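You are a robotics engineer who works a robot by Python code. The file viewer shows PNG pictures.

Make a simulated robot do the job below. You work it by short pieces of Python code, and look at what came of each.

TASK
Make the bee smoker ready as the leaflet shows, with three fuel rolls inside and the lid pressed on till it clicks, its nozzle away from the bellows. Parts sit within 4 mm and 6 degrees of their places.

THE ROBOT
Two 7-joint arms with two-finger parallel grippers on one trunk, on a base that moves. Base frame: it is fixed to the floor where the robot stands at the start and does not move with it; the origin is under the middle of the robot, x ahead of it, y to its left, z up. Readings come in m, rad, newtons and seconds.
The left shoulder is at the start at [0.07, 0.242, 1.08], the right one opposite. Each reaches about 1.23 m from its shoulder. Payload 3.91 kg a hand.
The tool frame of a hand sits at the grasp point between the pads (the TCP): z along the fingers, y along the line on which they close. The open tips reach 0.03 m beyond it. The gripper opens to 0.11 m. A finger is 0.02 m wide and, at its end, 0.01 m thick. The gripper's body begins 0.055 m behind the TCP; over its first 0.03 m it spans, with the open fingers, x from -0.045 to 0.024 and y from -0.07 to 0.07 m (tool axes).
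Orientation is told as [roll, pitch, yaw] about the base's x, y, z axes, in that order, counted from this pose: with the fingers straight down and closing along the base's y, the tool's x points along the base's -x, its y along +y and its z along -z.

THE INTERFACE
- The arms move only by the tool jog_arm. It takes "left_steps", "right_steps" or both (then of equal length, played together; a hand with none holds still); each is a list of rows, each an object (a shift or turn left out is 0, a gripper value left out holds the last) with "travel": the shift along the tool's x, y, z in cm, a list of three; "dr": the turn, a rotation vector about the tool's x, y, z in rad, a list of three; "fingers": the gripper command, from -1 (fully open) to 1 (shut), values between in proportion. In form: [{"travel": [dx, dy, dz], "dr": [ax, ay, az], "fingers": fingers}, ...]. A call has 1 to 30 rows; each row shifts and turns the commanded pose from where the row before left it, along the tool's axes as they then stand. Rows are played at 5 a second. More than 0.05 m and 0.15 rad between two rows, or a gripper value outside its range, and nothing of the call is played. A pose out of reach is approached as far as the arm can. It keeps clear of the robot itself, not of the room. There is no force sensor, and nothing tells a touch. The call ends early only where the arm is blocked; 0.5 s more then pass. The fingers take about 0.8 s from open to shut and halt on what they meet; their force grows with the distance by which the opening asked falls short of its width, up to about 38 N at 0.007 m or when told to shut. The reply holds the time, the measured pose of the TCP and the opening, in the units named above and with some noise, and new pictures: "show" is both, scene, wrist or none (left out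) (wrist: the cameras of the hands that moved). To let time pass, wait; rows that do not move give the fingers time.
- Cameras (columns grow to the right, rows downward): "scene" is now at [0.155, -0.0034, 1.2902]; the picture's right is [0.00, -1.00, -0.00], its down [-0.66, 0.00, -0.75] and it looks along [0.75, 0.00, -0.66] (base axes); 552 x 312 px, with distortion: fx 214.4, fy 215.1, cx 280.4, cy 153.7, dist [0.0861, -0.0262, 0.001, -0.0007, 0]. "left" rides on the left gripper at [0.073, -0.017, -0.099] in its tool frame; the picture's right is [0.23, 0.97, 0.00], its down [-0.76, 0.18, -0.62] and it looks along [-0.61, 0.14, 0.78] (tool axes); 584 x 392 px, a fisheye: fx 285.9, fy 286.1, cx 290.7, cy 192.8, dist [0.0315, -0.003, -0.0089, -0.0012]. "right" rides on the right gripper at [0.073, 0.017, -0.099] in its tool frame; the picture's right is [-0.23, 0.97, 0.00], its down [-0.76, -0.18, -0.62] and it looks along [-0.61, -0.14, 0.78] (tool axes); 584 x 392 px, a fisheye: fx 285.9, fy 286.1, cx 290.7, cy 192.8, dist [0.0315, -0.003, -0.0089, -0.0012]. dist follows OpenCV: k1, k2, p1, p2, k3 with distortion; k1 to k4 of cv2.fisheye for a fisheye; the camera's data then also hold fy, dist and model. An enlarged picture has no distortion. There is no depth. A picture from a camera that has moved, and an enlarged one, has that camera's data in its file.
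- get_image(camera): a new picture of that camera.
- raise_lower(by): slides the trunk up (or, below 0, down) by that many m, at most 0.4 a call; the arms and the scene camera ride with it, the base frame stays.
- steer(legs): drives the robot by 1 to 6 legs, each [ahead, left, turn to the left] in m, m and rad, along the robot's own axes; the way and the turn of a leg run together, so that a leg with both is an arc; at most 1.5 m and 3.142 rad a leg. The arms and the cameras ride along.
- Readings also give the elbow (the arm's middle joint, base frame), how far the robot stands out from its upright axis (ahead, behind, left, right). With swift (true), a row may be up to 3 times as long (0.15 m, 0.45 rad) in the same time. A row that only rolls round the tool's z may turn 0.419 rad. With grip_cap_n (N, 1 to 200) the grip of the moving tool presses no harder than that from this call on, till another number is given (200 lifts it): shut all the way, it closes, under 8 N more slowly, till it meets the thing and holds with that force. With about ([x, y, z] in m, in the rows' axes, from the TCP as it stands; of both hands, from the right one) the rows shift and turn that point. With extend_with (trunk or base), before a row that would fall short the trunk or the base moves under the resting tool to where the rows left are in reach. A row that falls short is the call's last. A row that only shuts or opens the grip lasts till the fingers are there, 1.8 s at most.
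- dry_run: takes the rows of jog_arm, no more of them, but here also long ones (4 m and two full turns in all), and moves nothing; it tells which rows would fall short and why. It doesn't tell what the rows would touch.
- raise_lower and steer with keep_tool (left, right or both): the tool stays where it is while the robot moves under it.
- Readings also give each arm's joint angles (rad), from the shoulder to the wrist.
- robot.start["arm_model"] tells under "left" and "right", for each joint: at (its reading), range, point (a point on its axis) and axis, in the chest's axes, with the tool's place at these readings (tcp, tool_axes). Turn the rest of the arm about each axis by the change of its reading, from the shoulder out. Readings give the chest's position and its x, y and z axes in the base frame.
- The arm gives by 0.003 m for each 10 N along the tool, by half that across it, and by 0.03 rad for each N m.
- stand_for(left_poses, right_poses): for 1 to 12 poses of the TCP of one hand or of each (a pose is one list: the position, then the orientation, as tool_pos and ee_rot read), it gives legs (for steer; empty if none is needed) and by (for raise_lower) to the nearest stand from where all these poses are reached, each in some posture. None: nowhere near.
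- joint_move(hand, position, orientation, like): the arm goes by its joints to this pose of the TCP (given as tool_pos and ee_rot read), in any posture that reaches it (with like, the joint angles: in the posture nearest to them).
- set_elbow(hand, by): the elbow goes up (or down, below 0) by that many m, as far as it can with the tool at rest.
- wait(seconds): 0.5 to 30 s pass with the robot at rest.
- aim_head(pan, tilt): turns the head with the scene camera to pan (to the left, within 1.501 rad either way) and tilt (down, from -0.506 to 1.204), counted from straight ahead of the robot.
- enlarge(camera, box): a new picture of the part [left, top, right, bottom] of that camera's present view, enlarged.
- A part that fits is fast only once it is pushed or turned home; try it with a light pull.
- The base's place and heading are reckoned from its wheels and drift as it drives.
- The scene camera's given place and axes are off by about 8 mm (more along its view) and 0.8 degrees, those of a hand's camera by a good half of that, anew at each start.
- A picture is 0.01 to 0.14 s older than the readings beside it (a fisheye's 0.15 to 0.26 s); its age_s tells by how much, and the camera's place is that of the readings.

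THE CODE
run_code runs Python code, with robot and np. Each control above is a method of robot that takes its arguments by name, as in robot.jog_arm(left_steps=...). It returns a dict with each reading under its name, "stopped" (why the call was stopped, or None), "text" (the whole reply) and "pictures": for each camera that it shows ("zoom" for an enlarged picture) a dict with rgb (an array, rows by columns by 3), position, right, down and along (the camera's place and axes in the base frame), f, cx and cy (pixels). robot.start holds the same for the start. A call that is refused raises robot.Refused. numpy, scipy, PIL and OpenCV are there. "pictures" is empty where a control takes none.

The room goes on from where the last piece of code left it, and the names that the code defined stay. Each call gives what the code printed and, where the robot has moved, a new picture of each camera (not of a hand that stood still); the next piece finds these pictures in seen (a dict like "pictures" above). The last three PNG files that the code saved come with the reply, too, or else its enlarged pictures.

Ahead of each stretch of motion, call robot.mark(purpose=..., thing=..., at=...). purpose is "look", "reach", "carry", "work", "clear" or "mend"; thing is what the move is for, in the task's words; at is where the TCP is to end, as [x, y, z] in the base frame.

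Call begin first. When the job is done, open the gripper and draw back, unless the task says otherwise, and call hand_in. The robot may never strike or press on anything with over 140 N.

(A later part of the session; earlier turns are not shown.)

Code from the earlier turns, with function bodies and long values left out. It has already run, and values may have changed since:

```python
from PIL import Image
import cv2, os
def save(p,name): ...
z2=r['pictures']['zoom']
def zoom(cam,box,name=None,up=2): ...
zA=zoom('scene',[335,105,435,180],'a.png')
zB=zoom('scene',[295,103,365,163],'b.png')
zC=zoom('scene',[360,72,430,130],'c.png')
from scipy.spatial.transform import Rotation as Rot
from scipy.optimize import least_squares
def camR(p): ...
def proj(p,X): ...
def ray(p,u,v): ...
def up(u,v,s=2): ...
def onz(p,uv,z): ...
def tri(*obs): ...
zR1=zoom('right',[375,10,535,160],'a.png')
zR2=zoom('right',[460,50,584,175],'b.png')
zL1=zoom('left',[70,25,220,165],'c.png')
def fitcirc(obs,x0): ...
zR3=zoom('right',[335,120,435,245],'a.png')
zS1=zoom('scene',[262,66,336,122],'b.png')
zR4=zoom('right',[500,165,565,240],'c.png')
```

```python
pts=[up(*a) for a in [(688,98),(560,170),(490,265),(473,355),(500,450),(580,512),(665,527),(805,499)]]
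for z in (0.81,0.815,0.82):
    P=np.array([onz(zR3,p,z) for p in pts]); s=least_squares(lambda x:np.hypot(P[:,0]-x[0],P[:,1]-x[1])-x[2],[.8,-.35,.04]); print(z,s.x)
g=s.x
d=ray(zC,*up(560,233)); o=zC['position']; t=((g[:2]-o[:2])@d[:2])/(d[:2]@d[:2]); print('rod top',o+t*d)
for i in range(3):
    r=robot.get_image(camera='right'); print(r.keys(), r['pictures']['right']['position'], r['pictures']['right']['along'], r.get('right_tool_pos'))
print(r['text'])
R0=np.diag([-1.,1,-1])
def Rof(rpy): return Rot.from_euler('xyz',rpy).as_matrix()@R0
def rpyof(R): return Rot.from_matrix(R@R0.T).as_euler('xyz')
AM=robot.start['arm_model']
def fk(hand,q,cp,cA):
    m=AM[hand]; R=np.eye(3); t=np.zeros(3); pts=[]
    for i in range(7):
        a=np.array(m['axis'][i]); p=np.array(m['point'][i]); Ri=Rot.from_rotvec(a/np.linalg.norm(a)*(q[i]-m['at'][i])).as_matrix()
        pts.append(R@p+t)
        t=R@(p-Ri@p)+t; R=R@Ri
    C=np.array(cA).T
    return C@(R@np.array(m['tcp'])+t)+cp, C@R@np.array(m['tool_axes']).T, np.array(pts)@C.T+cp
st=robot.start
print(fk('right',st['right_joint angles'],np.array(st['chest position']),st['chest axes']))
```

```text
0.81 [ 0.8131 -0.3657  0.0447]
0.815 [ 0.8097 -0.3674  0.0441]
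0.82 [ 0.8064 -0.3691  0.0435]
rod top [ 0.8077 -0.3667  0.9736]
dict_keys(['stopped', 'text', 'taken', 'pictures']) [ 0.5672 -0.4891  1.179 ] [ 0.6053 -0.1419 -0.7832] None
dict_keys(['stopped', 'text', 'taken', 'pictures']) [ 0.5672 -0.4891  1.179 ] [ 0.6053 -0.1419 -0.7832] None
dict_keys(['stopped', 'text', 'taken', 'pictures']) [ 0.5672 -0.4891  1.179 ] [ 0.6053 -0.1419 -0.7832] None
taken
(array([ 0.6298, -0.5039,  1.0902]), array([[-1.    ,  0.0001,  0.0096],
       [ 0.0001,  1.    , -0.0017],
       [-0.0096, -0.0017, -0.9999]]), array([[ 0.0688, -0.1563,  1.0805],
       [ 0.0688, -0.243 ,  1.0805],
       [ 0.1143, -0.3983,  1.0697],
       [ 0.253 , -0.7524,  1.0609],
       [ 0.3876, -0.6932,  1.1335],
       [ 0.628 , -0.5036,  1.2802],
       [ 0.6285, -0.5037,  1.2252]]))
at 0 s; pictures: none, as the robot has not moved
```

```python
CUR={'right':(np.array(st['right_tool_pos']),Rof(st['right_ee_rot'])),'left':(np.array(st['left_tool_pos']),Rof(st['left_ee_rot']))}
def Ry(deg): return Rof([0,0,np.radians(deg)])
def rows_between(p0,Ra,poses,g=None):
    rows=[]
    for p,R in poses:
        p=np.array(p,float)
        row={'travel':[float(x) for x in Ra.T@(p-p0)*100],'dr':[float(x) for x in Rot.from_matrix(Ra.T@R).as_rotvec()]}
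        rows.append(row); p0,Ra=p,R
    return rows
seq=[([0.81,-0.367,1.02],Ry(0)),([0.81,-0.367,0.97],Ry(0)),([0.81,-0.367,1.14],Ry(0)),([0.68,-0.324,1.14],Ry(0)),([0.68,-0.324,0.98],Ry(0)),([0.768,0.017,1.09],Ry(0)),([0.768,0.017,0.91],Ry(0)),([1.054,-0.149,0.91],Ry(0)),([1.054,-0.149,1.09],Ry(0)),([0.68,-0.324,1.09],Ry(-110)),([0.6,-0.3,1.12],Ry(-110))]
r=robot.dry_run(right_steps=rows_between(*CUR['right'],seq)); print(r['text'])
print(robot.stand_for(right_poses=[list(p)+list(rpyof(R)) for p,R in seq])['text'])
```

```text
every row is in reach
legs: [[0.15, 0.0, 0.0]]
by: 0.0
at 0 s; pictures: scene
```

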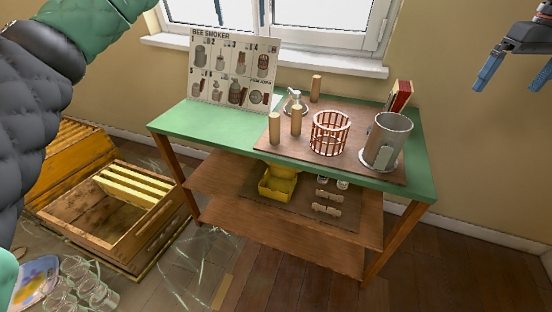

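```python
zF=zoom('scene',[462,20,552,110],'a.png')
zl=zoom('scene',[183,24,285,118],None)
H=cv2.getPerspectiveTransform(np.float32([[137,26],[422,54],[381,294],[123,243]]),np.float32([[0,0],[1600,0],[1600,1130],[0,1130]]))
def remapzoom(src,dst,H):
    # homography from dst zoom picture into rectified leaflet, via src zoom (same camera pose)
    Ks=np.array([[src['f'],0,src['cx']],[0,src['f'],src['cy']],[0,0,1]]); Kd=np.array([[dst['f'],0,dst['cx']],[0,dst['f'],dst['cy']],[0,0,1]])
    return H@Ks@np.linalg.inv(Kd)
zleaf=zoom('scene',[180,20,290,120])
out=np.zeros((1130,1600,3),np.uint8)
for box in [[185,25,240,65],[228,30,283,70],[183,62,238,100],[228,62,283,100],[183,78,238,112],[224,82,279,116],[205,45,260,80]]:
    q=zoom('scene',box); Hq=remapzoom(zleaf,q,H)
    w=cv2.warpPerspective(q['rgb'],Hq,(1600,1130),flags=cv2.INTER_CUBIC); m=cv2.warpPerspective(np.pad(np.ones((q['rgb'].shape[0]-6,q['rgb'].shape[1]-6),np.uint8),3),Hq,(1600,1130),flags=cv2.INTER_NEAREST)>0
    out[m]=w[m]
Image.fromarray(np.clip(out*1.3,0,255).astype(np.uint8)).save('b.png')
```

```text
at 0 s; pictures: a.png, b.png
```

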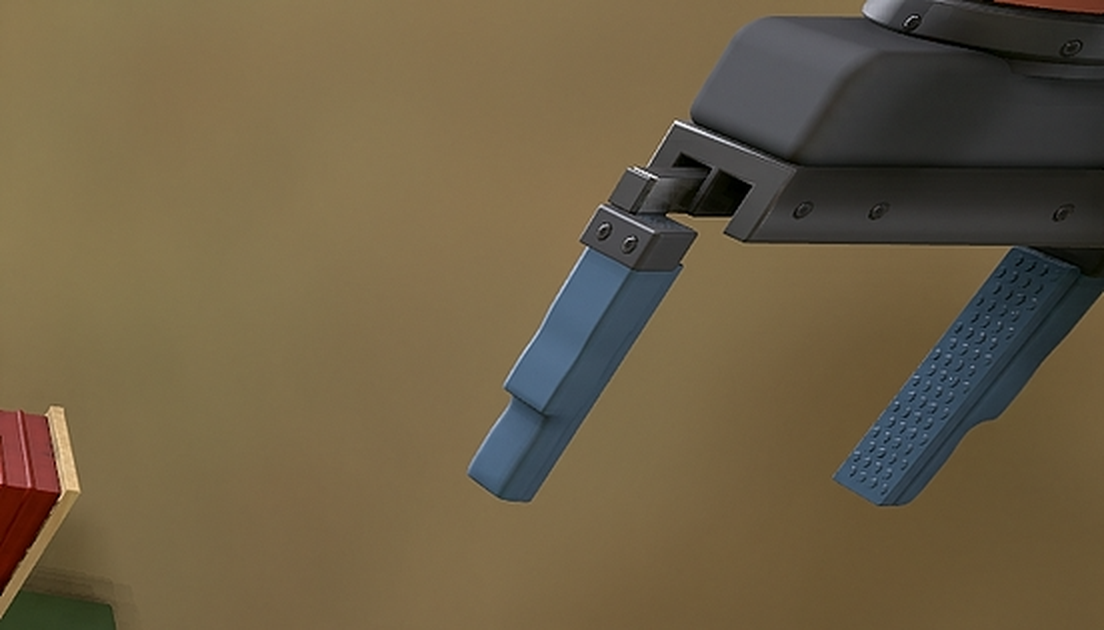

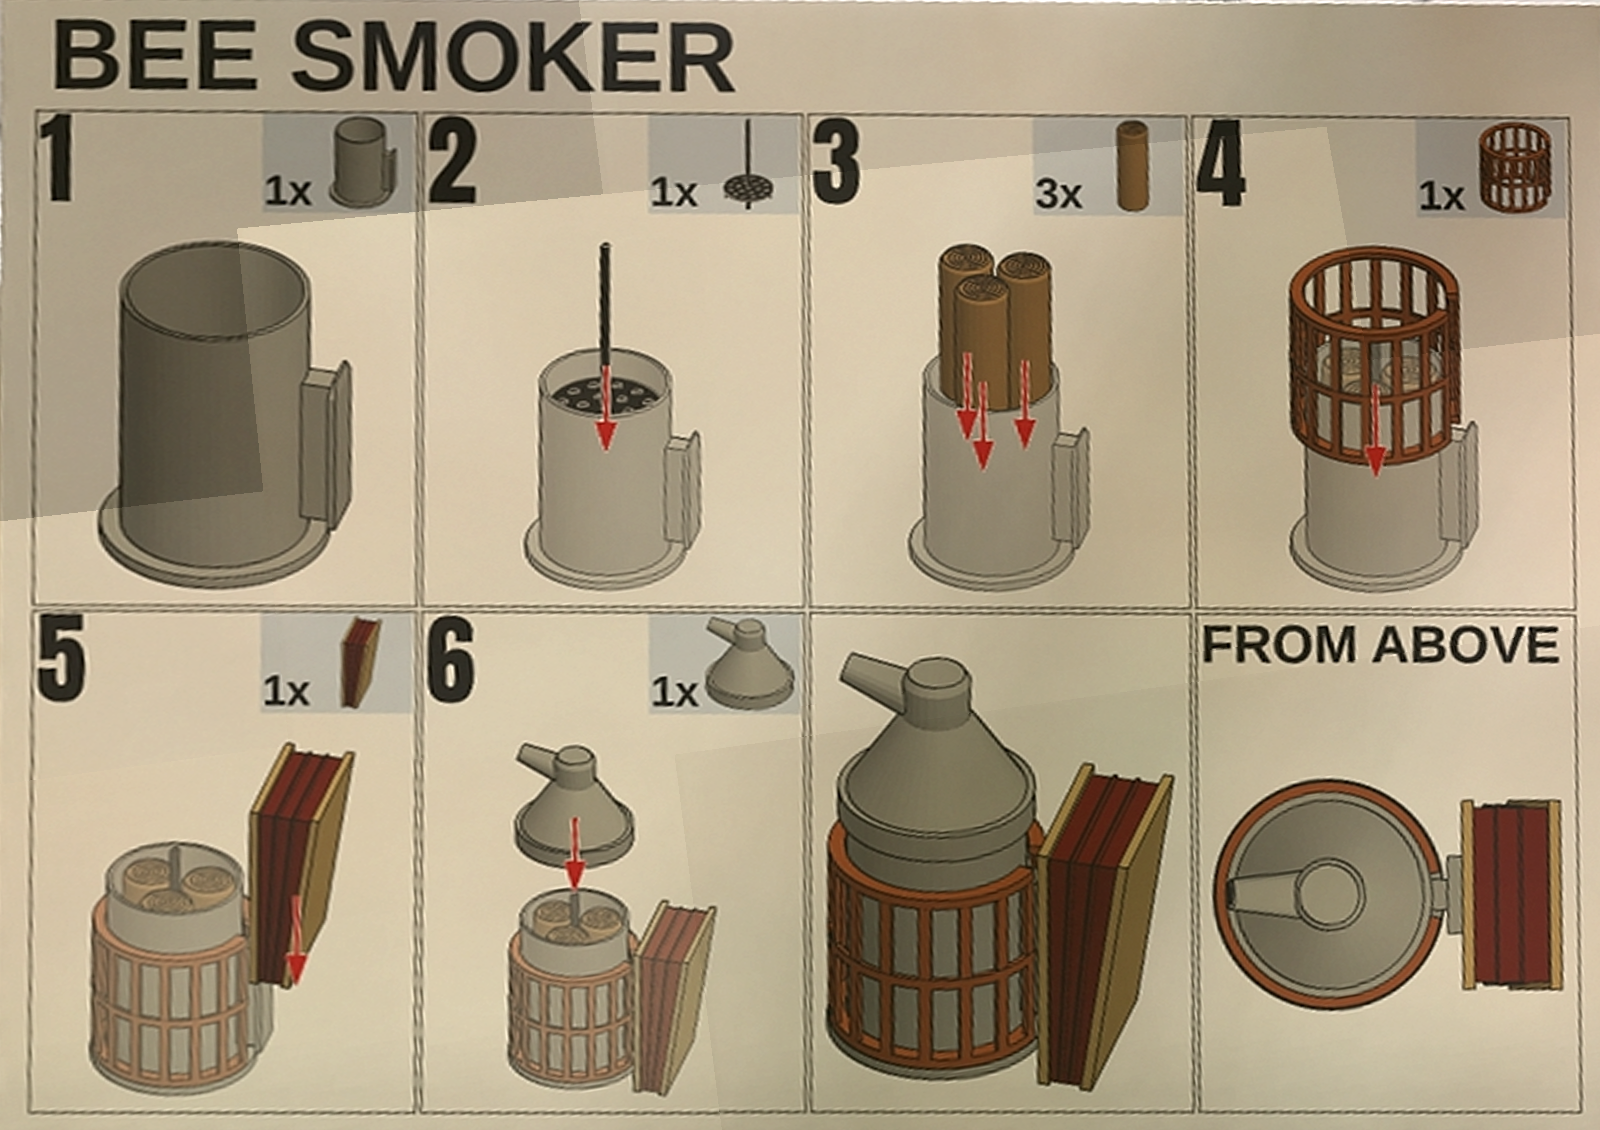

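```python
zR5=zoom('right',[270,150,400,270]); zR6=zoom('right',[290,0,420,110])
zL2=zoom('left',[0,0,200,200]); zL3=zoom('left',[120,0,300,150])
LOG=[]
def note(r):
    global LAST
    LAST=r; LOG.append({k:v for k,v in r.items() if k not in('pictures','text')})
    print('t',r['time_s'],'stopped',r['stopped'],'| R',r['right_tool_pos'],np.degrees(r['right_ee_rot']).round(2),'w',r['right_gripper_width'],'q',r['right_joint angles'],'elb',r['right_elbow'])
    return r
robot.mark(purpose='reach',thing='grate',at=[0.641,-0.506,1.082])
r=note(robot.raise_lower(by=0.15,keep_tool='right')); print(r['text'])
```

```text
t 2.9 stopped None | R [0.6418, -0.5072, 1.079] [ 0.    0.17 -0.06] w 0.1099 q [1.147, 1.354, -0.991, 2.014, -1.587, 1.752, -2.508] elb [0.2111, -0.7649, 1.1848]
time_s: 2.9
left_tool_pos: [0.9, 0.1228, 1.3079]
left_ee_rot: [0.003, 0.003, 0.001]
left_gripper_width: 0.1099
left_joint angles: [1.663, 0.449, -1.166, 1.311, 1.531, -2.018, 0.869]
left_elbow: [0.5676, 0.4477, 1.2908]
right_tool_pos: [0.6418, -0.5072, 1.079]
right_ee_rot: [0.0, 0.003, -0.001]
right_gripper_width: 0.1099
right_joint angles: [1.147, 1.354, -0.991, 2.014, -1.587, 1.752, -2.508]
right_elbow: [0.2111, -0.7649, 1.1848]
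trunk travel left (down, up): [-0.675, 0.265]
robot x, y, heading: [0.0013, -0.0039, 0.003]
stands out: [0.967, 0.27, 0.541, 0.856]
chest position: [0.0113, -0.0039, 1.2274]
chest axes: [[1.0, 0.0, -0.0095], [0.0, 1.0, 0.0029], [0.0095, -0.0029, 1.0]]
head pan, tilt: [0.002, 0.709]
at 3 s; pictures: scene, left, 036_zoom.png, 037_zoom.png, 038_zoom.png
```

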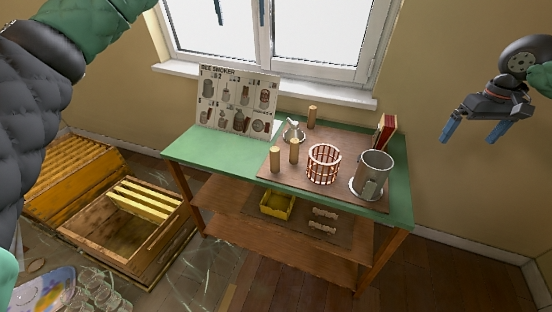

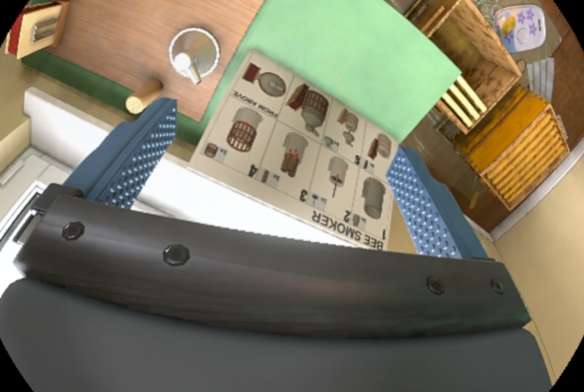

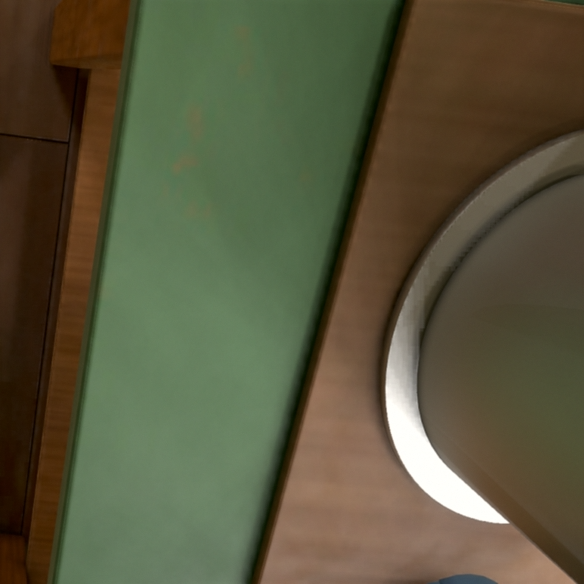

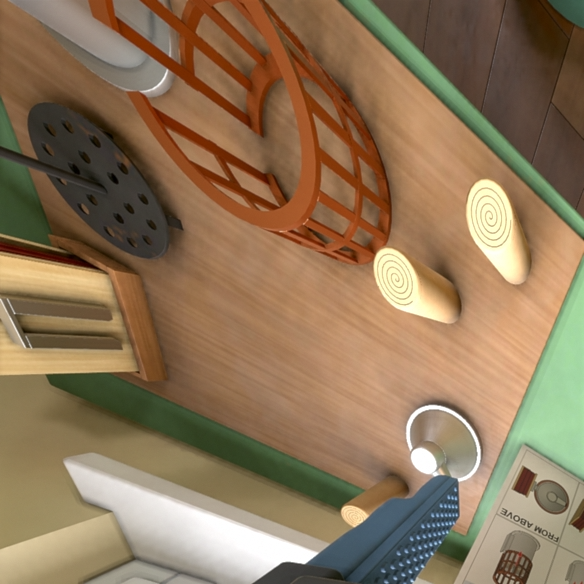

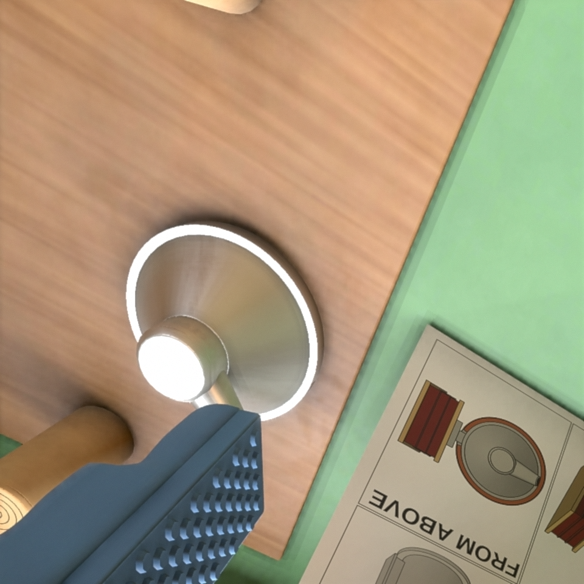

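```python
S1=dict(seen)
zL4=zoom('left',[0,0,75,75],'a.png')
zL5=zoom('left',[0,0,200,200],'b.png')
zS2=zoom('scene',[250,100,410,215],'c.png')
```

```text
at 3 s; pictures: a.png, b.png, c.png
```

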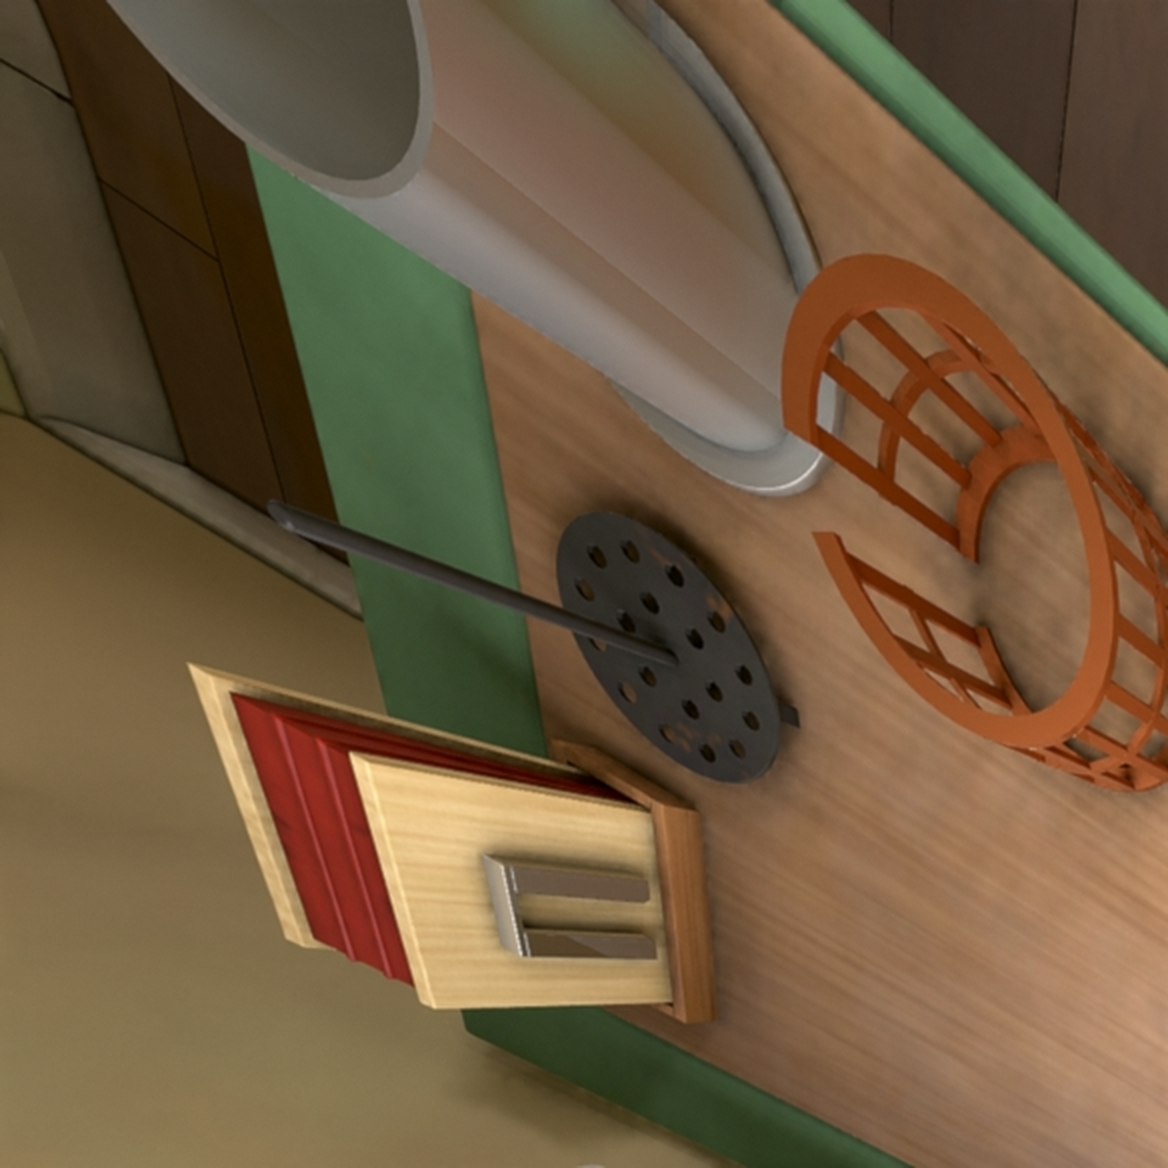

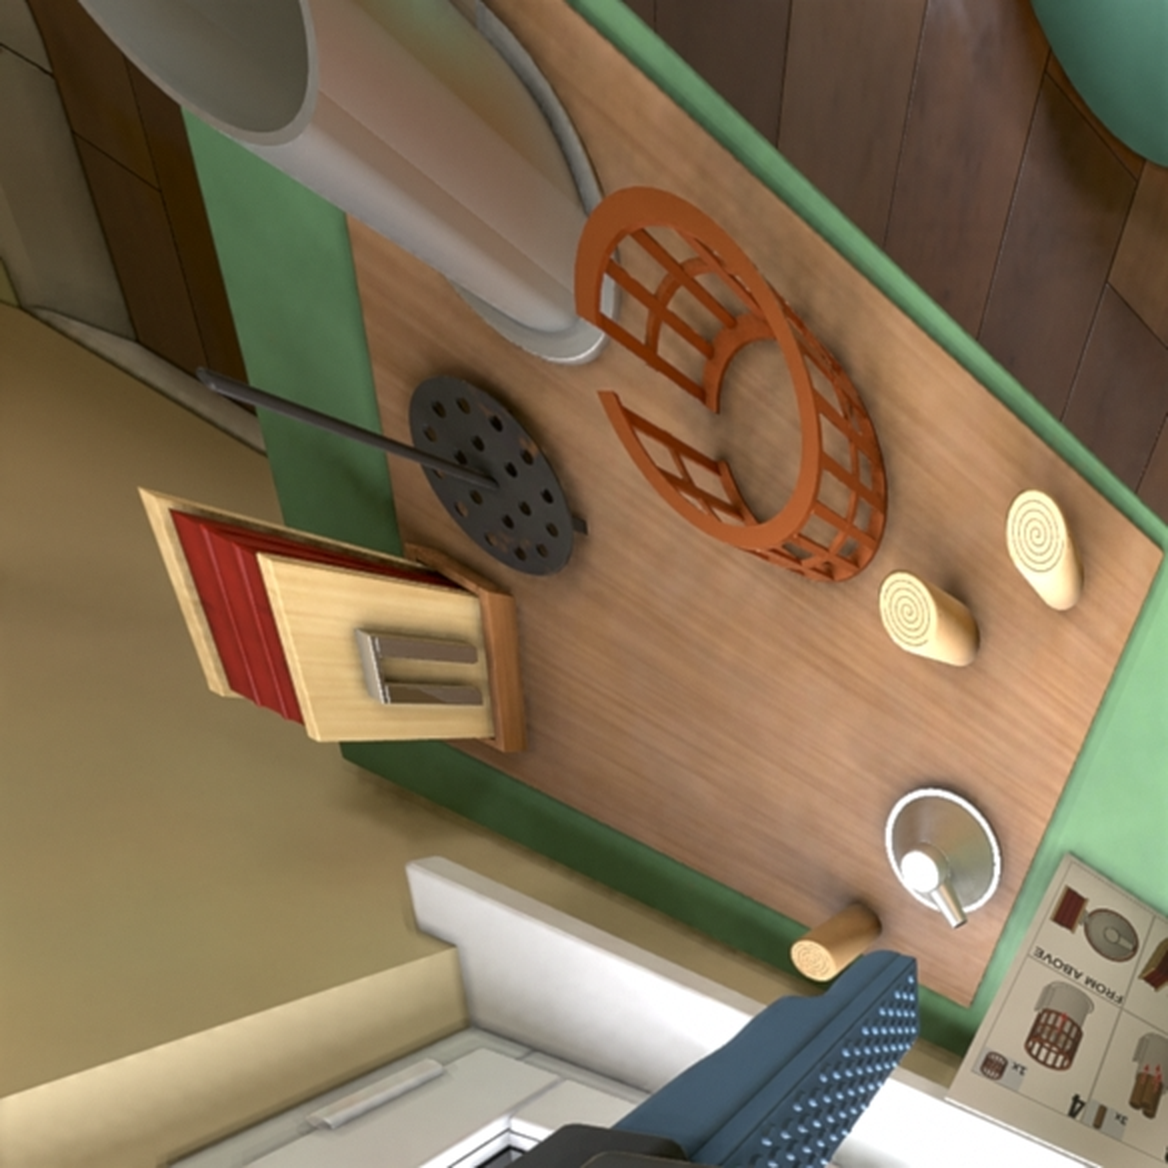

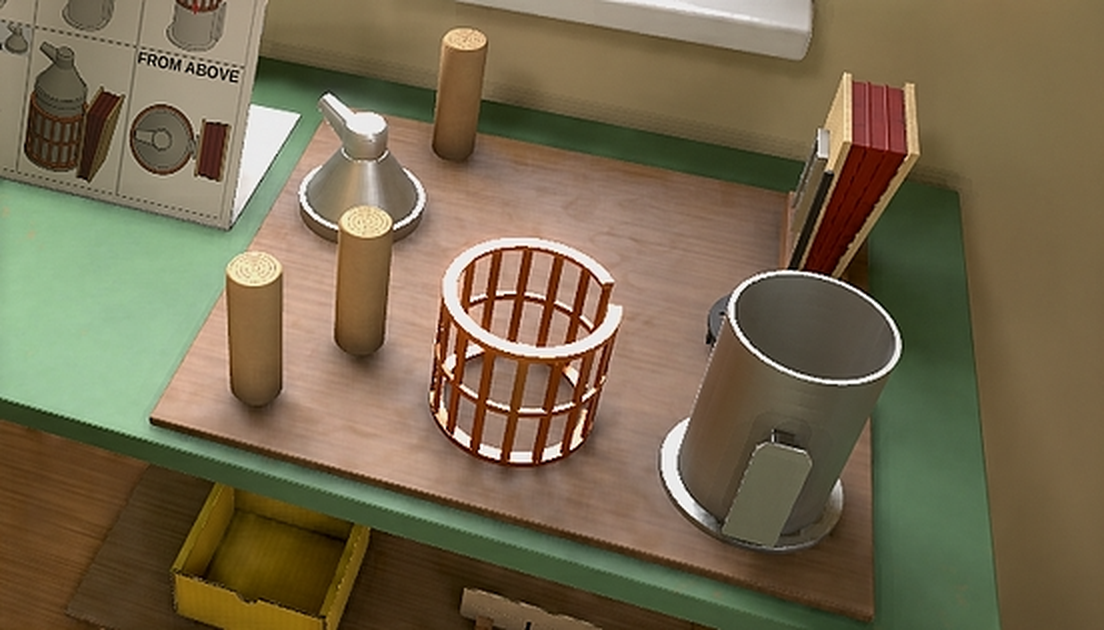

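```python
SZ={}
for n,b in dict(can=[340,145,405,205],cage=[298,138,350,188],bel=[362,108,408,156],lid=[276,102,326,146],rolls=[252,134,306,180],nr=[360,190,420,235]).items():
    SZ[n]=zoom('scene',b)
zL6=zoom('left',[0,0,55,66]); zL7=zoom('left',[110,10,230,120]); zL8=zoom('left',[30,0,130,60])
from scipy.spatial.transform import Slerp
CMD=[np.array(LAST['right_tool_pos']),Rof(LAST['right_ee_rot'])]; GR=[-1.0]
def fw(w): return float(np.clip(1-w/0.055,-1,1))
def plan(way,v=0.04,w=0.13,round_=0.03,ease=True):
    """way: list of (pos,R,width or None). returns list of (p,R,f) rows with rounded corners and eased ends"""
    P=[CMD[0]]+[np.array(a[0],float) for a in way]; Rs=[CMD[1]]+[a[1] for a in way]; F=[GR[0]]
    for a in way: F.append(F[-1] if len(a)<3 or a[2] is None else fw(a[2]))
    L=[max(np.linalg.norm(P[i+1]-P[i])/v,Rot.from_matrix(Rs[i].T@Rs[i+1]).magnitude()/w,1e-3) for i in range(len(way))]
    s=np.r_[0,np.cumsum(L)]; sl=Slerp(s,Rot.from_matrix(Rs)); P=np.array(P)
    lin=lambda t:np.array([np.interp(t,s,P[:,k]) for k in range(3)])
    T=s[-1]; n=max(1,int(np.ceil(T+(1.2 if ease and T>1 else 0))))
    sp=np.ones(n)
    if ease and n>2: sp[0]=0.5; sp[-1]=0.35 
    ts=np.cumsum(sp)/sp.sum()*T; out=[]
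    for t in ts:
        t=min(t,T); h=min(round_/v,t,T-t)
        p=np.mean([lin(t+h*k) for k in np.linspace(-1,1,9)],0)
        out.append((p,sl(t).as_matrix(),float(np.interp(t,s,F))))
    return out
def play(pl,show=None,**kw):
    rows=rows_between(CMD[0],CMD[1],[(p,R) for p,R,f in pl])
    for r_,(p,R,f) in zip(rows,pl): r_['fingers']=f
    if show: kw['show']=show
    r=note(robot.jog_arm(right_steps=rows,**kw))
    CMD[0],CMD[1]=pl[-1][0].copy(),pl[-1][1].copy(); GR[0]=pl[-1][2]
    print(' rows',len(rows),'err mm',((np.array(r['right_tool_pos'])-CMD[0])*1e3).round(1),'deg',np.degrees(Rot.from_matrix(Rof(r['right_ee_rot'])@CMD[1].T).as_rotvec()).round(2))
    if r['stopped']: print(r['text'])
    return r
def go(way,**kw):
    pk={k:kw.pop(k) for k in ('v','w','round_','ease') if k in kw}
    return play(plan(way,**pk),**kw)
robot.mark(purpose='reach',thing='grate',at=[0.808,-0.367,0.975])
r=go([([0.745,-0.42,1.06],Ry(0),0.075)])
```

```text
t 4.9 stopped None | R [0.7439, -0.4171, 1.0649] [ 0.   -0.17  0.11] w 0.0749 q [1.194, 1.079, -1.019, 1.857, -1.693, 1.815, -2.429] elb [0.3414, -0.7078, 1.1428]
 rows 5 err mm [-1.1  2.9  4.9] deg [ 0.   -0.17  0.11]
at 5 s; pictures: scene, right, 050_zoom.png, 051_zoom.png, 052_zoom.png
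```

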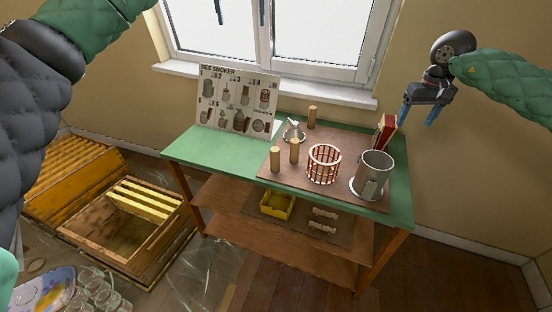

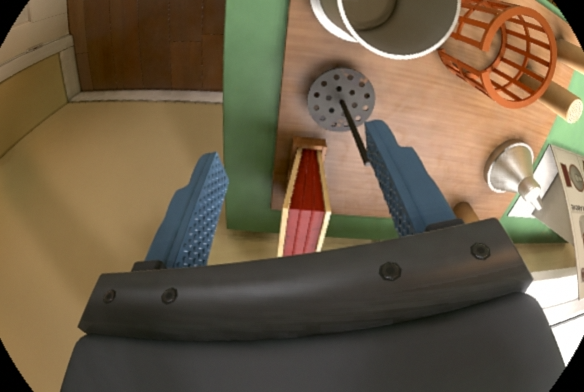

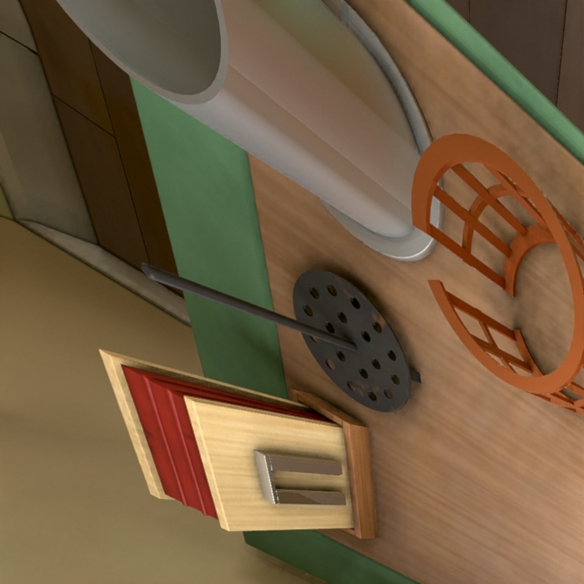

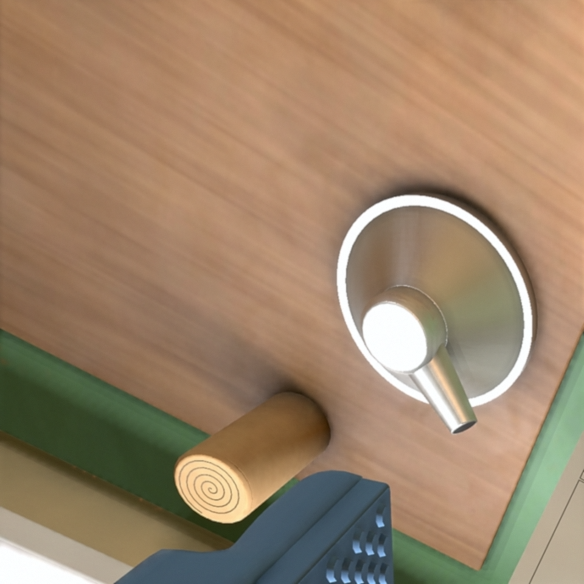

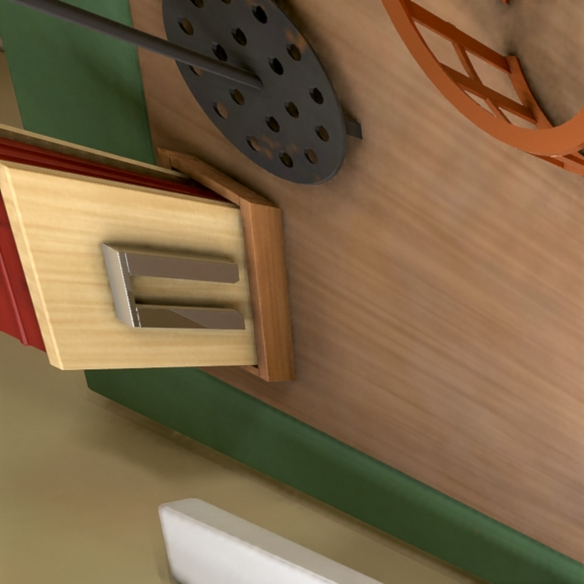

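```python
S2=dict(seen)
CMD[0]=np.array(LAST['right_tool_pos'])
zR7=zoom('right',[255,55,405,265],'a.png')
zR8=zoom('right',[300,0,470,110],'b.png')
zR9=zoom('right',[430,0,584,130]); zR10=zoom('right',[440,70,584,230])
Image.fromarray(np.hstack([zR9['rgb'],zR10['rgb']])).save('c.png')
```

```text
at 5 s; pictures: a.png, b.png, c.png
```

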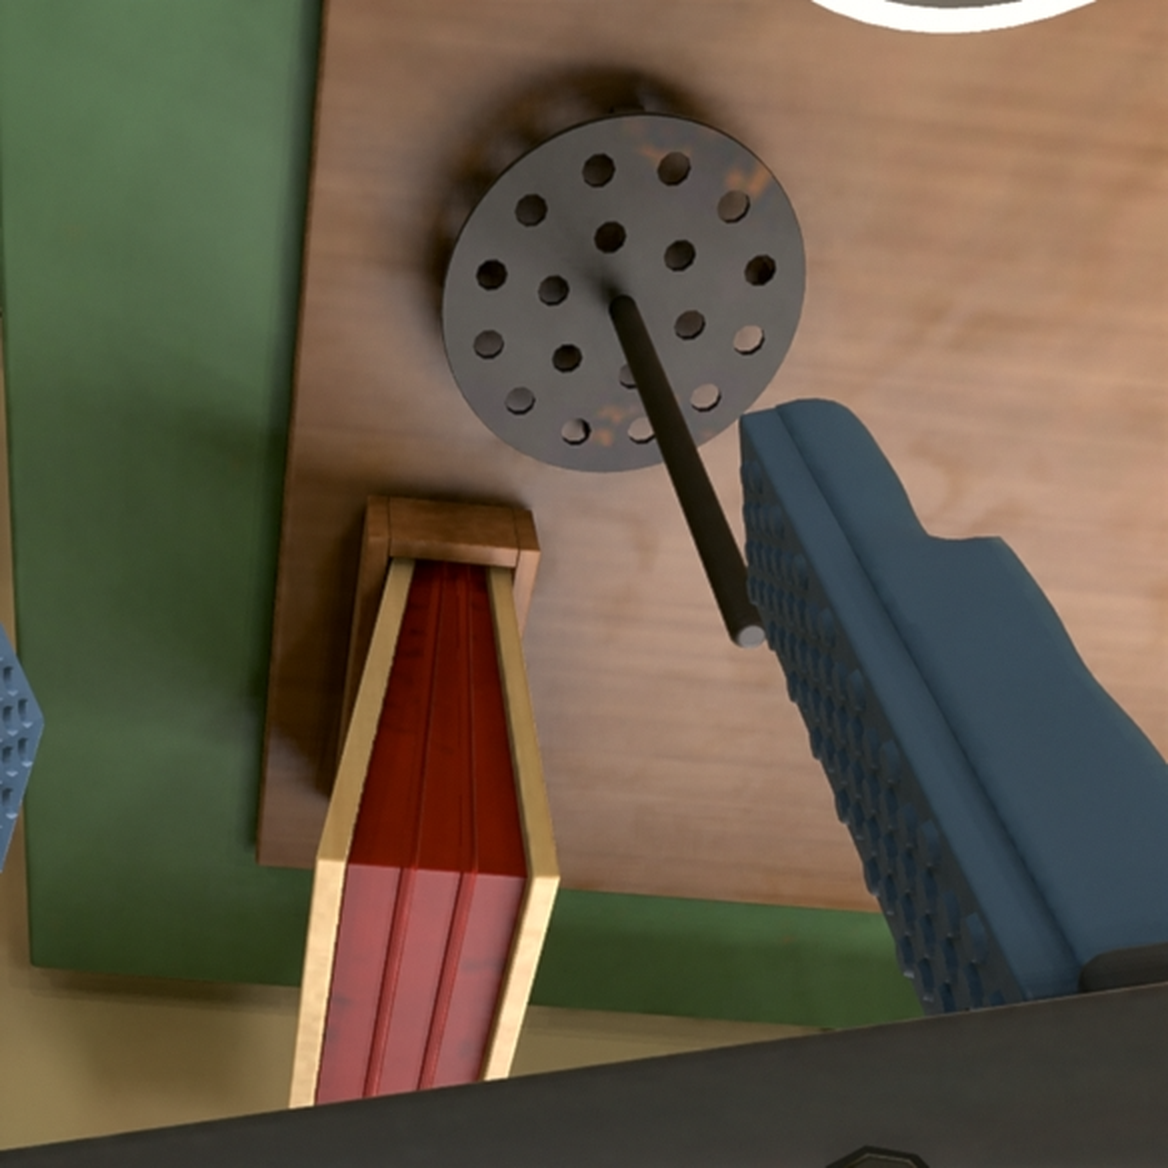

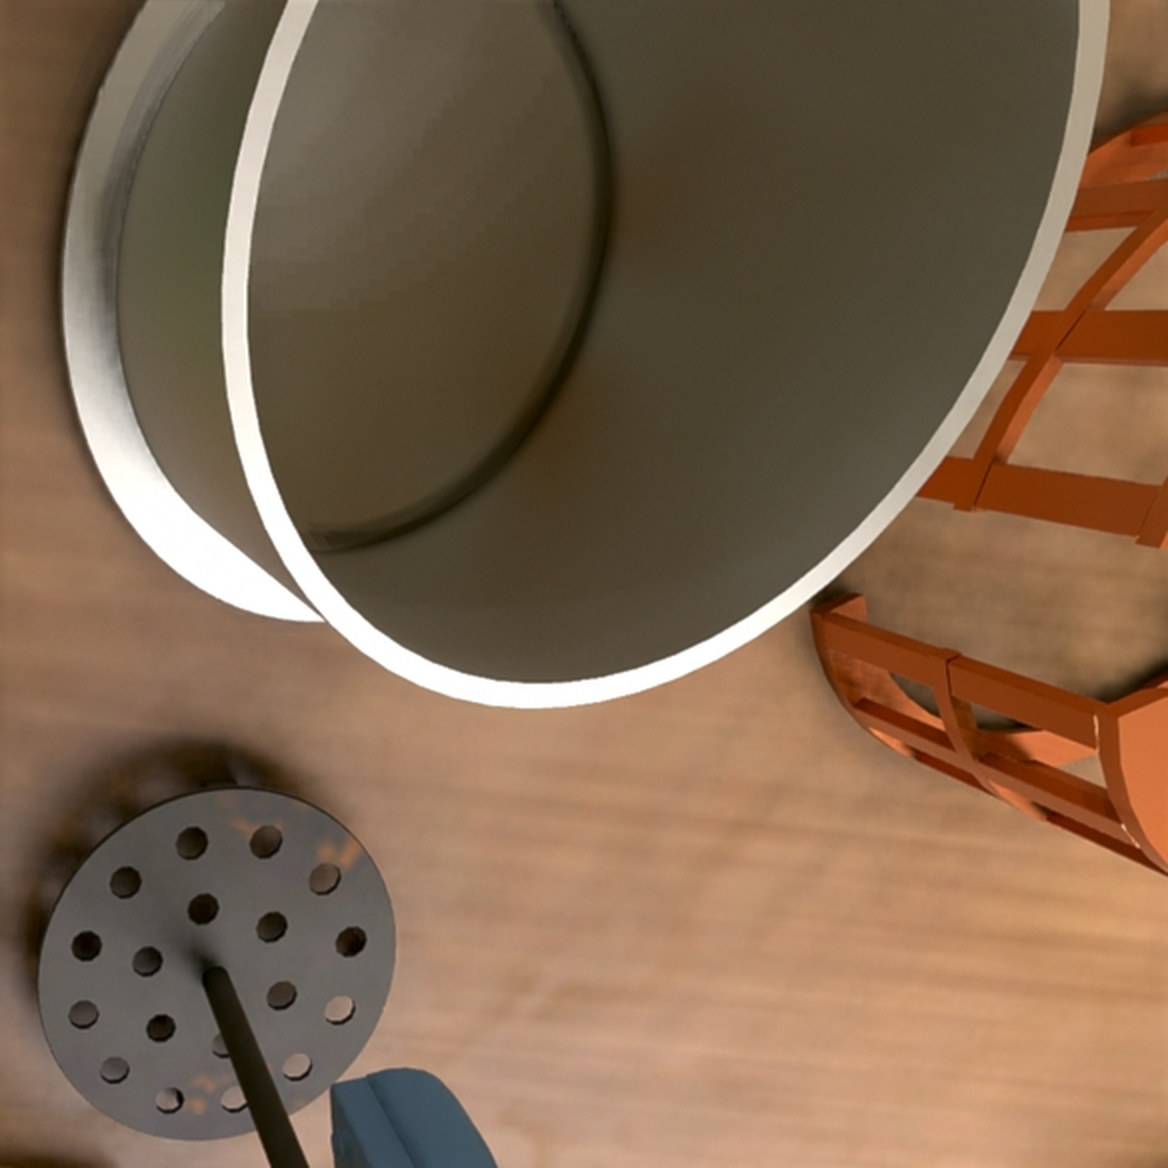

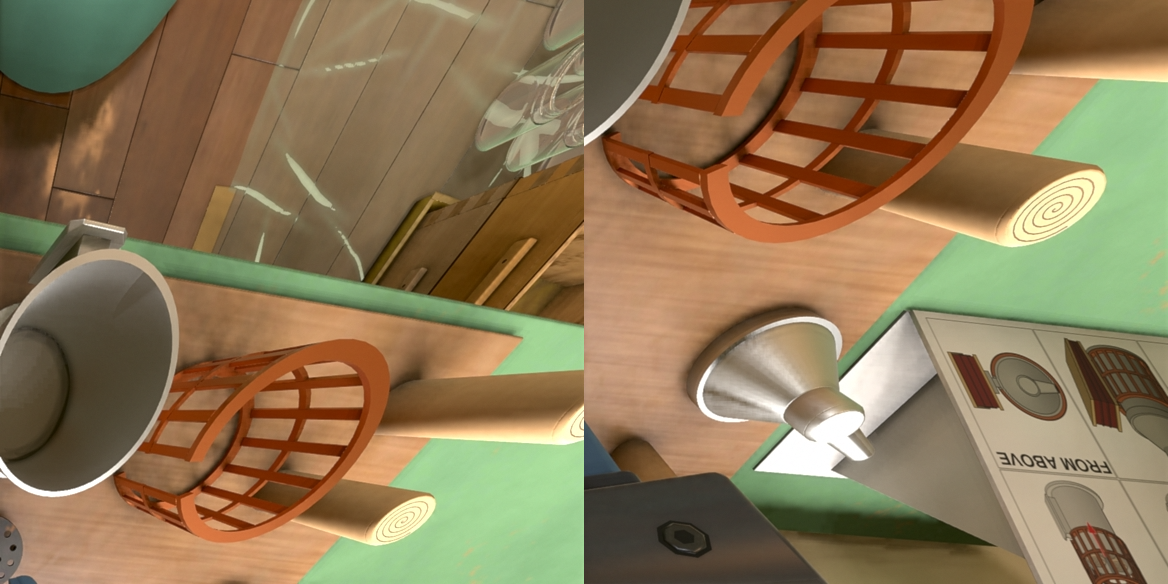

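```python
from scipy.ndimage import map_coordinates, gaussian_filter
from scipy.sparse import lil_matrix
def camof(p):
    for c,ref in CAMREF:
        if np.linalg.norm(p['position']-ref)<1e-6: return c
def tag(p,cam):
    p['cam']=cam; p['view']=cam+'_%.4f_%.4f_%.4f_%.4f'%(*p['position'],p['along'][1]); return p
for p in [z2,zA,zB,zC,zS1,zF,zS2,*SZ.values()]: tag(p,'scene')
for p in [zR1,zR2,zR3,zR4,zR5,zR6,zR7,zR8,zR9,zR10]: tag(p,'right')
for p in [zL1,zL2,zL3,zL4,zL5,zL6,zL7,zL8]: tag(p,'left')
_zoom=zoom
def zoom(cam,box,name=None,up=2): return tag(_zoom(cam,box,name,up),cam)
PAR={'scene':np.zeros(6),'left':np.zeros(6),'right':np.zeros(6)}
SIG={'scene':np.array([.012]*3+[.006,.006,.010]),'left':np.array([.007]*3+[.004]*3),'right':np.array([.007]*3+[.004]*3)}
VS=np.array([.0012]*3+[.0004]*3)
def cor(p,P=None):
    P=P or PAR; a=P[p['cam']]+P.get(p['view'],np.zeros(6)); C=camR(p).T
    U,_,Vt=np.linalg.svd(C); C=U@Vt
    C2=C@cv2.Rodrigues(a[:3])[0]
    q=dict(p); q['position']=p['position']+C@a[3:]; q['right'],q['down'],q['along']=C2.T
    return q
def rays(q,uv):
    uv=np.atleast_2d(uv); d=np.c_[(uv[:,0]-q['cx'])/q['f'],(uv[:,1]-q['cy'])/q['f'],np.ones(len(uv))]@camR(q)
    return d/np.linalg.norm(d,axis=1)[:,None]
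OBS=[]   # (kind,name,pic,uv,sigma_rad)
def addpt(name,*obs,s=0.0012):
    for p,uv in obs: OBS.append(('pt',name,p,np.array([uv],float),s))
    if name not in PAR:
        allo=[(cor(o[2]),o[3][0]) for o in OBS if o[1]==name]; PAR[name]=tri(*allo)[0]
def resid(o,P):
    kind,name,p,uv,s=o; q=cor(p,P); d=rays(q,uv); O=q['position']
    if kind=='pt':
        v=P[name]-O; v/=np.linalg.norm(v); return np.cross(v,d[0])/s
    if kind=='circ':
        c,r,n=GEO[name](P,p); t=((c-O)@n)/(d@n); X=O+d*t[:,None]; e=X-c; rr=np.linalg.norm(e,axis=1); e/=rr[:,None]
        m=np.cross(np.cross(n,e),d); m/=np.linalg.norm(m,axis=1)[:,None]
        return (rr-r)*np.abs((m*e).sum(1))/t/s
    if kind=='line':
        a,b=GEO[name](P,p); n=np.cross(a-O,b-O); n/=np.linalg.norm(n); return d@n/s
    if kind=='gpt':
        v=GEO[name](P,p)-O; v/=np.linalg.norm(v); return np.cross(v,d[0])/s
GEO={}; DEP={}
def deps(o): return [o[2]['cam'],o[2]['view']]+([o[1]] if o[0]=='pt' else DEP[o[1]])
def solve(obs=None,free=None,it=8,verbose=True):
    obs=OBS if obs is None else obs
    for o in obs: PAR.setdefault(o[2]['view'],np.zeros(6))
    keys=sorted({k for o in obs for k in deps(o) if free is None or free(k)}); idx={}; n=0
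    for k in keys: idx[k]=slice(n,n+len(PAR[k])); n+=len(PAR[k])
    for _ in range(it):
        H=np.zeros((n,n)); g=np.zeros(n)
        for o in obs:
            r0=resid(o,PAR); cols=[]; J=[]
            for k in deps(o):
                if k not in idx: continue
                if k==o[2]['view'] and o[2]['cam'] in idx:
                    J+=J[:6]; cols+=list(range(idx[k].start,idx[k].stop)); continue
                for j in range(len(PAR[k])):
                    old=PAR[k][j]; PAR[k][j]=old+1e-6; J.append((resid(o,PAR)-r0)/1e-6); PAR[k][j]=old; cols.append(idx[k].start+j)
            if not cols: continue
            J=np.array(J).T; w=1/(1+(r0/1.5)**2)
            if len(r0)>12: w=w*12/len(r0)
            H[np.ix_(cols,cols)]+=J.T@(J*w[:,None]); g[cols]+=J.T@(w*r0)
        for k in keys:
            sg=SIG.get(k, VS if k.split('_')[0] in('scene','left','right') else None); i=np.arange(n)[idx[k]]
            if sg is None: H[i,i]+=1/0.05**2
            else: H[i,i]+=1/sg**2; g[i]+=(PAR[k]-MU.get(k,0))/sg**2
        dx=-np.linalg.solve(H,g)
        for k in keys: PAR[k]=PAR[k]+dx[idx[k]]
    C=np.sqrt(np.diag(np.linalg.inv(H)))
    for k in keys: SD[k]=C[idx[k]]
    if verbose:
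        for o in obs:
            e=np.sqrt(np.mean(resid(o,PAR)**2))
            if e>2: print(' big',o[0],o[1],o[2]['view'],round(e,1))
MU={}; SD={}
def pr(*ks):
    for k in ks: print(k,PAR[k].round(4),'+-',(SD[k]*1e3).round(1))
U=up
addpt('h1',(zR3,U(642,474)),(zR7,U(575,431)),(zL4,U(668,734)))
addpt('h2',(zR3,U(739,472)),(zR7,U(641,429)),(zL4,U(707,752)))
addpt('h3',(zR3,U(626,192)),(zR7,U(531,210)),(zL4,U(597,556)))
addpt('h4',(zR3,U(535,362)),(zR7,U(488,343)))
addpt('h5',(zR7,U(760,270)),(zL4,U(743,674)))
addpt('rodtop',(zR7,U(749,635)),(zL4,U(281,514)),(zC,U(560,233)))
addpt('bNP',(zR7,U(558,879)),(zL4,U(367,757)),(zC,U(581,200)),(zS2,U(843,141)))
addpt('bNM',(zR7,U(318,858)),(zL4,U(188,663)),(zC,U(752,221)),(zS2,U(919,154)))
addpt('bFP',(zL4,U(436,1008)),(zC,U(569,78)),(zS2,U(845,74)))
addpt('bFM',(zL4,U(286,938)),(zC,U(726,96)),(zS2,U(914,85)))
addpt('roll1',(zR2,U(1140,979)),(zS1,U(268,546)),(zS2,U(254,268)),(zL5,U(1037,536)),(zL2,(491,214)))
addpt('roll2',(zR2,U(856,1106)),(zS1,U(532,456)),(zS2,U(365,221)),(zL5,U(907,613)),(zL2,(394,279)),(zR10,(1056-584,208)))
addpt('roll3',(zL1,U(408,938)),(zS1,U(754,115)),(zS2,U(465,39)),(zL7,(211,488)))
addpt('knob',(zL1,U(752,655)),(zS1,U(526,289)),(zR4,U(710,770)),(zL7,(394,336)),(zR10,(839-584,426)),s=0.002)
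addpt('cNL',(zR2,U(1027,829)),(zR9,(522,338)),(zS2,U(150,416)),(zL5,U(1165,545)))
addpt('cNR',(zR1,U(111,264)),(zS2,U(873,610)))
addpt('cFR',(zR3,U(45,1042)),(zR7,U(259,864)))
addpt('cFL',(zL1,U(966,1031)),(zL7,(480,570)))
addpt('tFR',(zR7,U(31,964)),(zL4,U(467,1031)),(zC,U(801,392)),(zS2,U(958,191)),s=0.002)
addpt('gNi',(zR1,U(836,874)),(zB,U(741,195)),(zL4,U(811,441)))
addpt('gNo',(zR1,U(801,875)),(zB,U(769,197)),(zL4,U(785,427)))
addpt('gFi',(zR1,U(802,949)),(zB,U(725,156)),(zL4,U(833,533)))
addpt('gFo',(zR1,U(766,958)),(zB,U(749,153)),(zL4,U(813,533)))
addpt('hold',(zR3,U(566,632)),(zR7,U(540,551)),(zL4,U(664,808)))
solve(); pr('scene','left','right','h1','h3','h5','rodtop','bNP','bNM','bFP','bFM','roll1','roll2','roll3','knob','cNL','cNR','cFR','cFL','gNi','gNo','gFi','gFo')
def blank(): Image.new('RGB',(8,8)).save('a.png')
```

```text
big pt roll2 left_0.8251_0.1045_1.2574_0.1424 2.3
 big pt cNL left_0.8257_0.1060_1.4064_0.1428 3.7
scene [-0.0188 -0.0047 -0.0141  0.0011 -0.0004 -0.0058] +- [4.3 4.1 3.9 3.6 3.8 3.9]
left [-0.0052  0.002   0.0011 -0.      0.0019  0.0053] +- [4.  4.  3.7 2.9 3.  2.9]
right [-0.0069  0.0061 -0.0061 -0.0015 -0.0016 -0.0042] +- [4.1 3.9 3.5 3.  2.8 2.8]
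h1 [ 0.8381 -0.3799  0.8182] +- [3.2 3.2 3.4]
h3 [ 0.7797 -0.3832  0.8185] +- [3.2 3.1 3.4]
h5 [ 0.8057 -0.3311  0.819 ] +- [3.2 3.1 3.4]
rodtop [ 0.8074 -0.3648  0.9653] +- [3.  2.9 3. ]
bNP [ 0.8742 -0.4034  0.9452] +- [3.2 3.1 3.2]
bNM [ 0.8578 -0.4513  0.9455] +- [3.2 3.2 3.2]
bFP [ 0.9683 -0.4355  0.9442] +- [3.4 3.5 3.5]
bFM [ 0.9523 -0.4837  0.9453] +- [3.5 3.6 3.5]
roll1 [0.7598 0.0238 0.9141] +- [3.  2.8 3.1]
roll2 [ 0.8124 -0.0545  0.914 ] +- [2.9 2.9 3. ]
roll3 [ 1.0656 -0.1489  0.9146] +- [3.5 3.3 3.6]
knob [ 0.9767 -0.0612  0.8866] +- [3.2 3.1 3.3]
cNL [0.7301 0.0997 0.7953] +- [3.2 3.1 3.5]
cNR [ 0.5733 -0.3703  0.7977] +- [3.2 3.1 3.7]
cFR [ 0.986  -0.5062  0.7971] +- [4.8 3.6 4.8]
cFL [ 1.1405 -0.0365  0.7982] +- [5.8 4.1 8.5]
gNi [ 0.7368 -0.2136  0.906 ] +- [2.9 2.8 3. ]
gNo [ 0.7355 -0.2221  0.9058] +- [2.9 2.9 3. ]
gFi [ 0.7588 -0.2133  0.906 ] +- [2.9 2.9 3. ]
gFo [ 0.7603 -0.2214  0.9056] +- [2.9 2.9 3. ]
at 5 s; pictures: none, as the robot has not moved
```

```python
zT1=zoom('right',[170,125,267,222]); zT2=zoom('right',[335,100,432,197])
Image.fromarray(np.hstack([zT1['rgb'],zT2['rgb']])).save('a.png')
zT3=zoom('scene',[380,85,472,137],'b.png')
```

```text
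at 5 s; pictures: a.png, b.png
```

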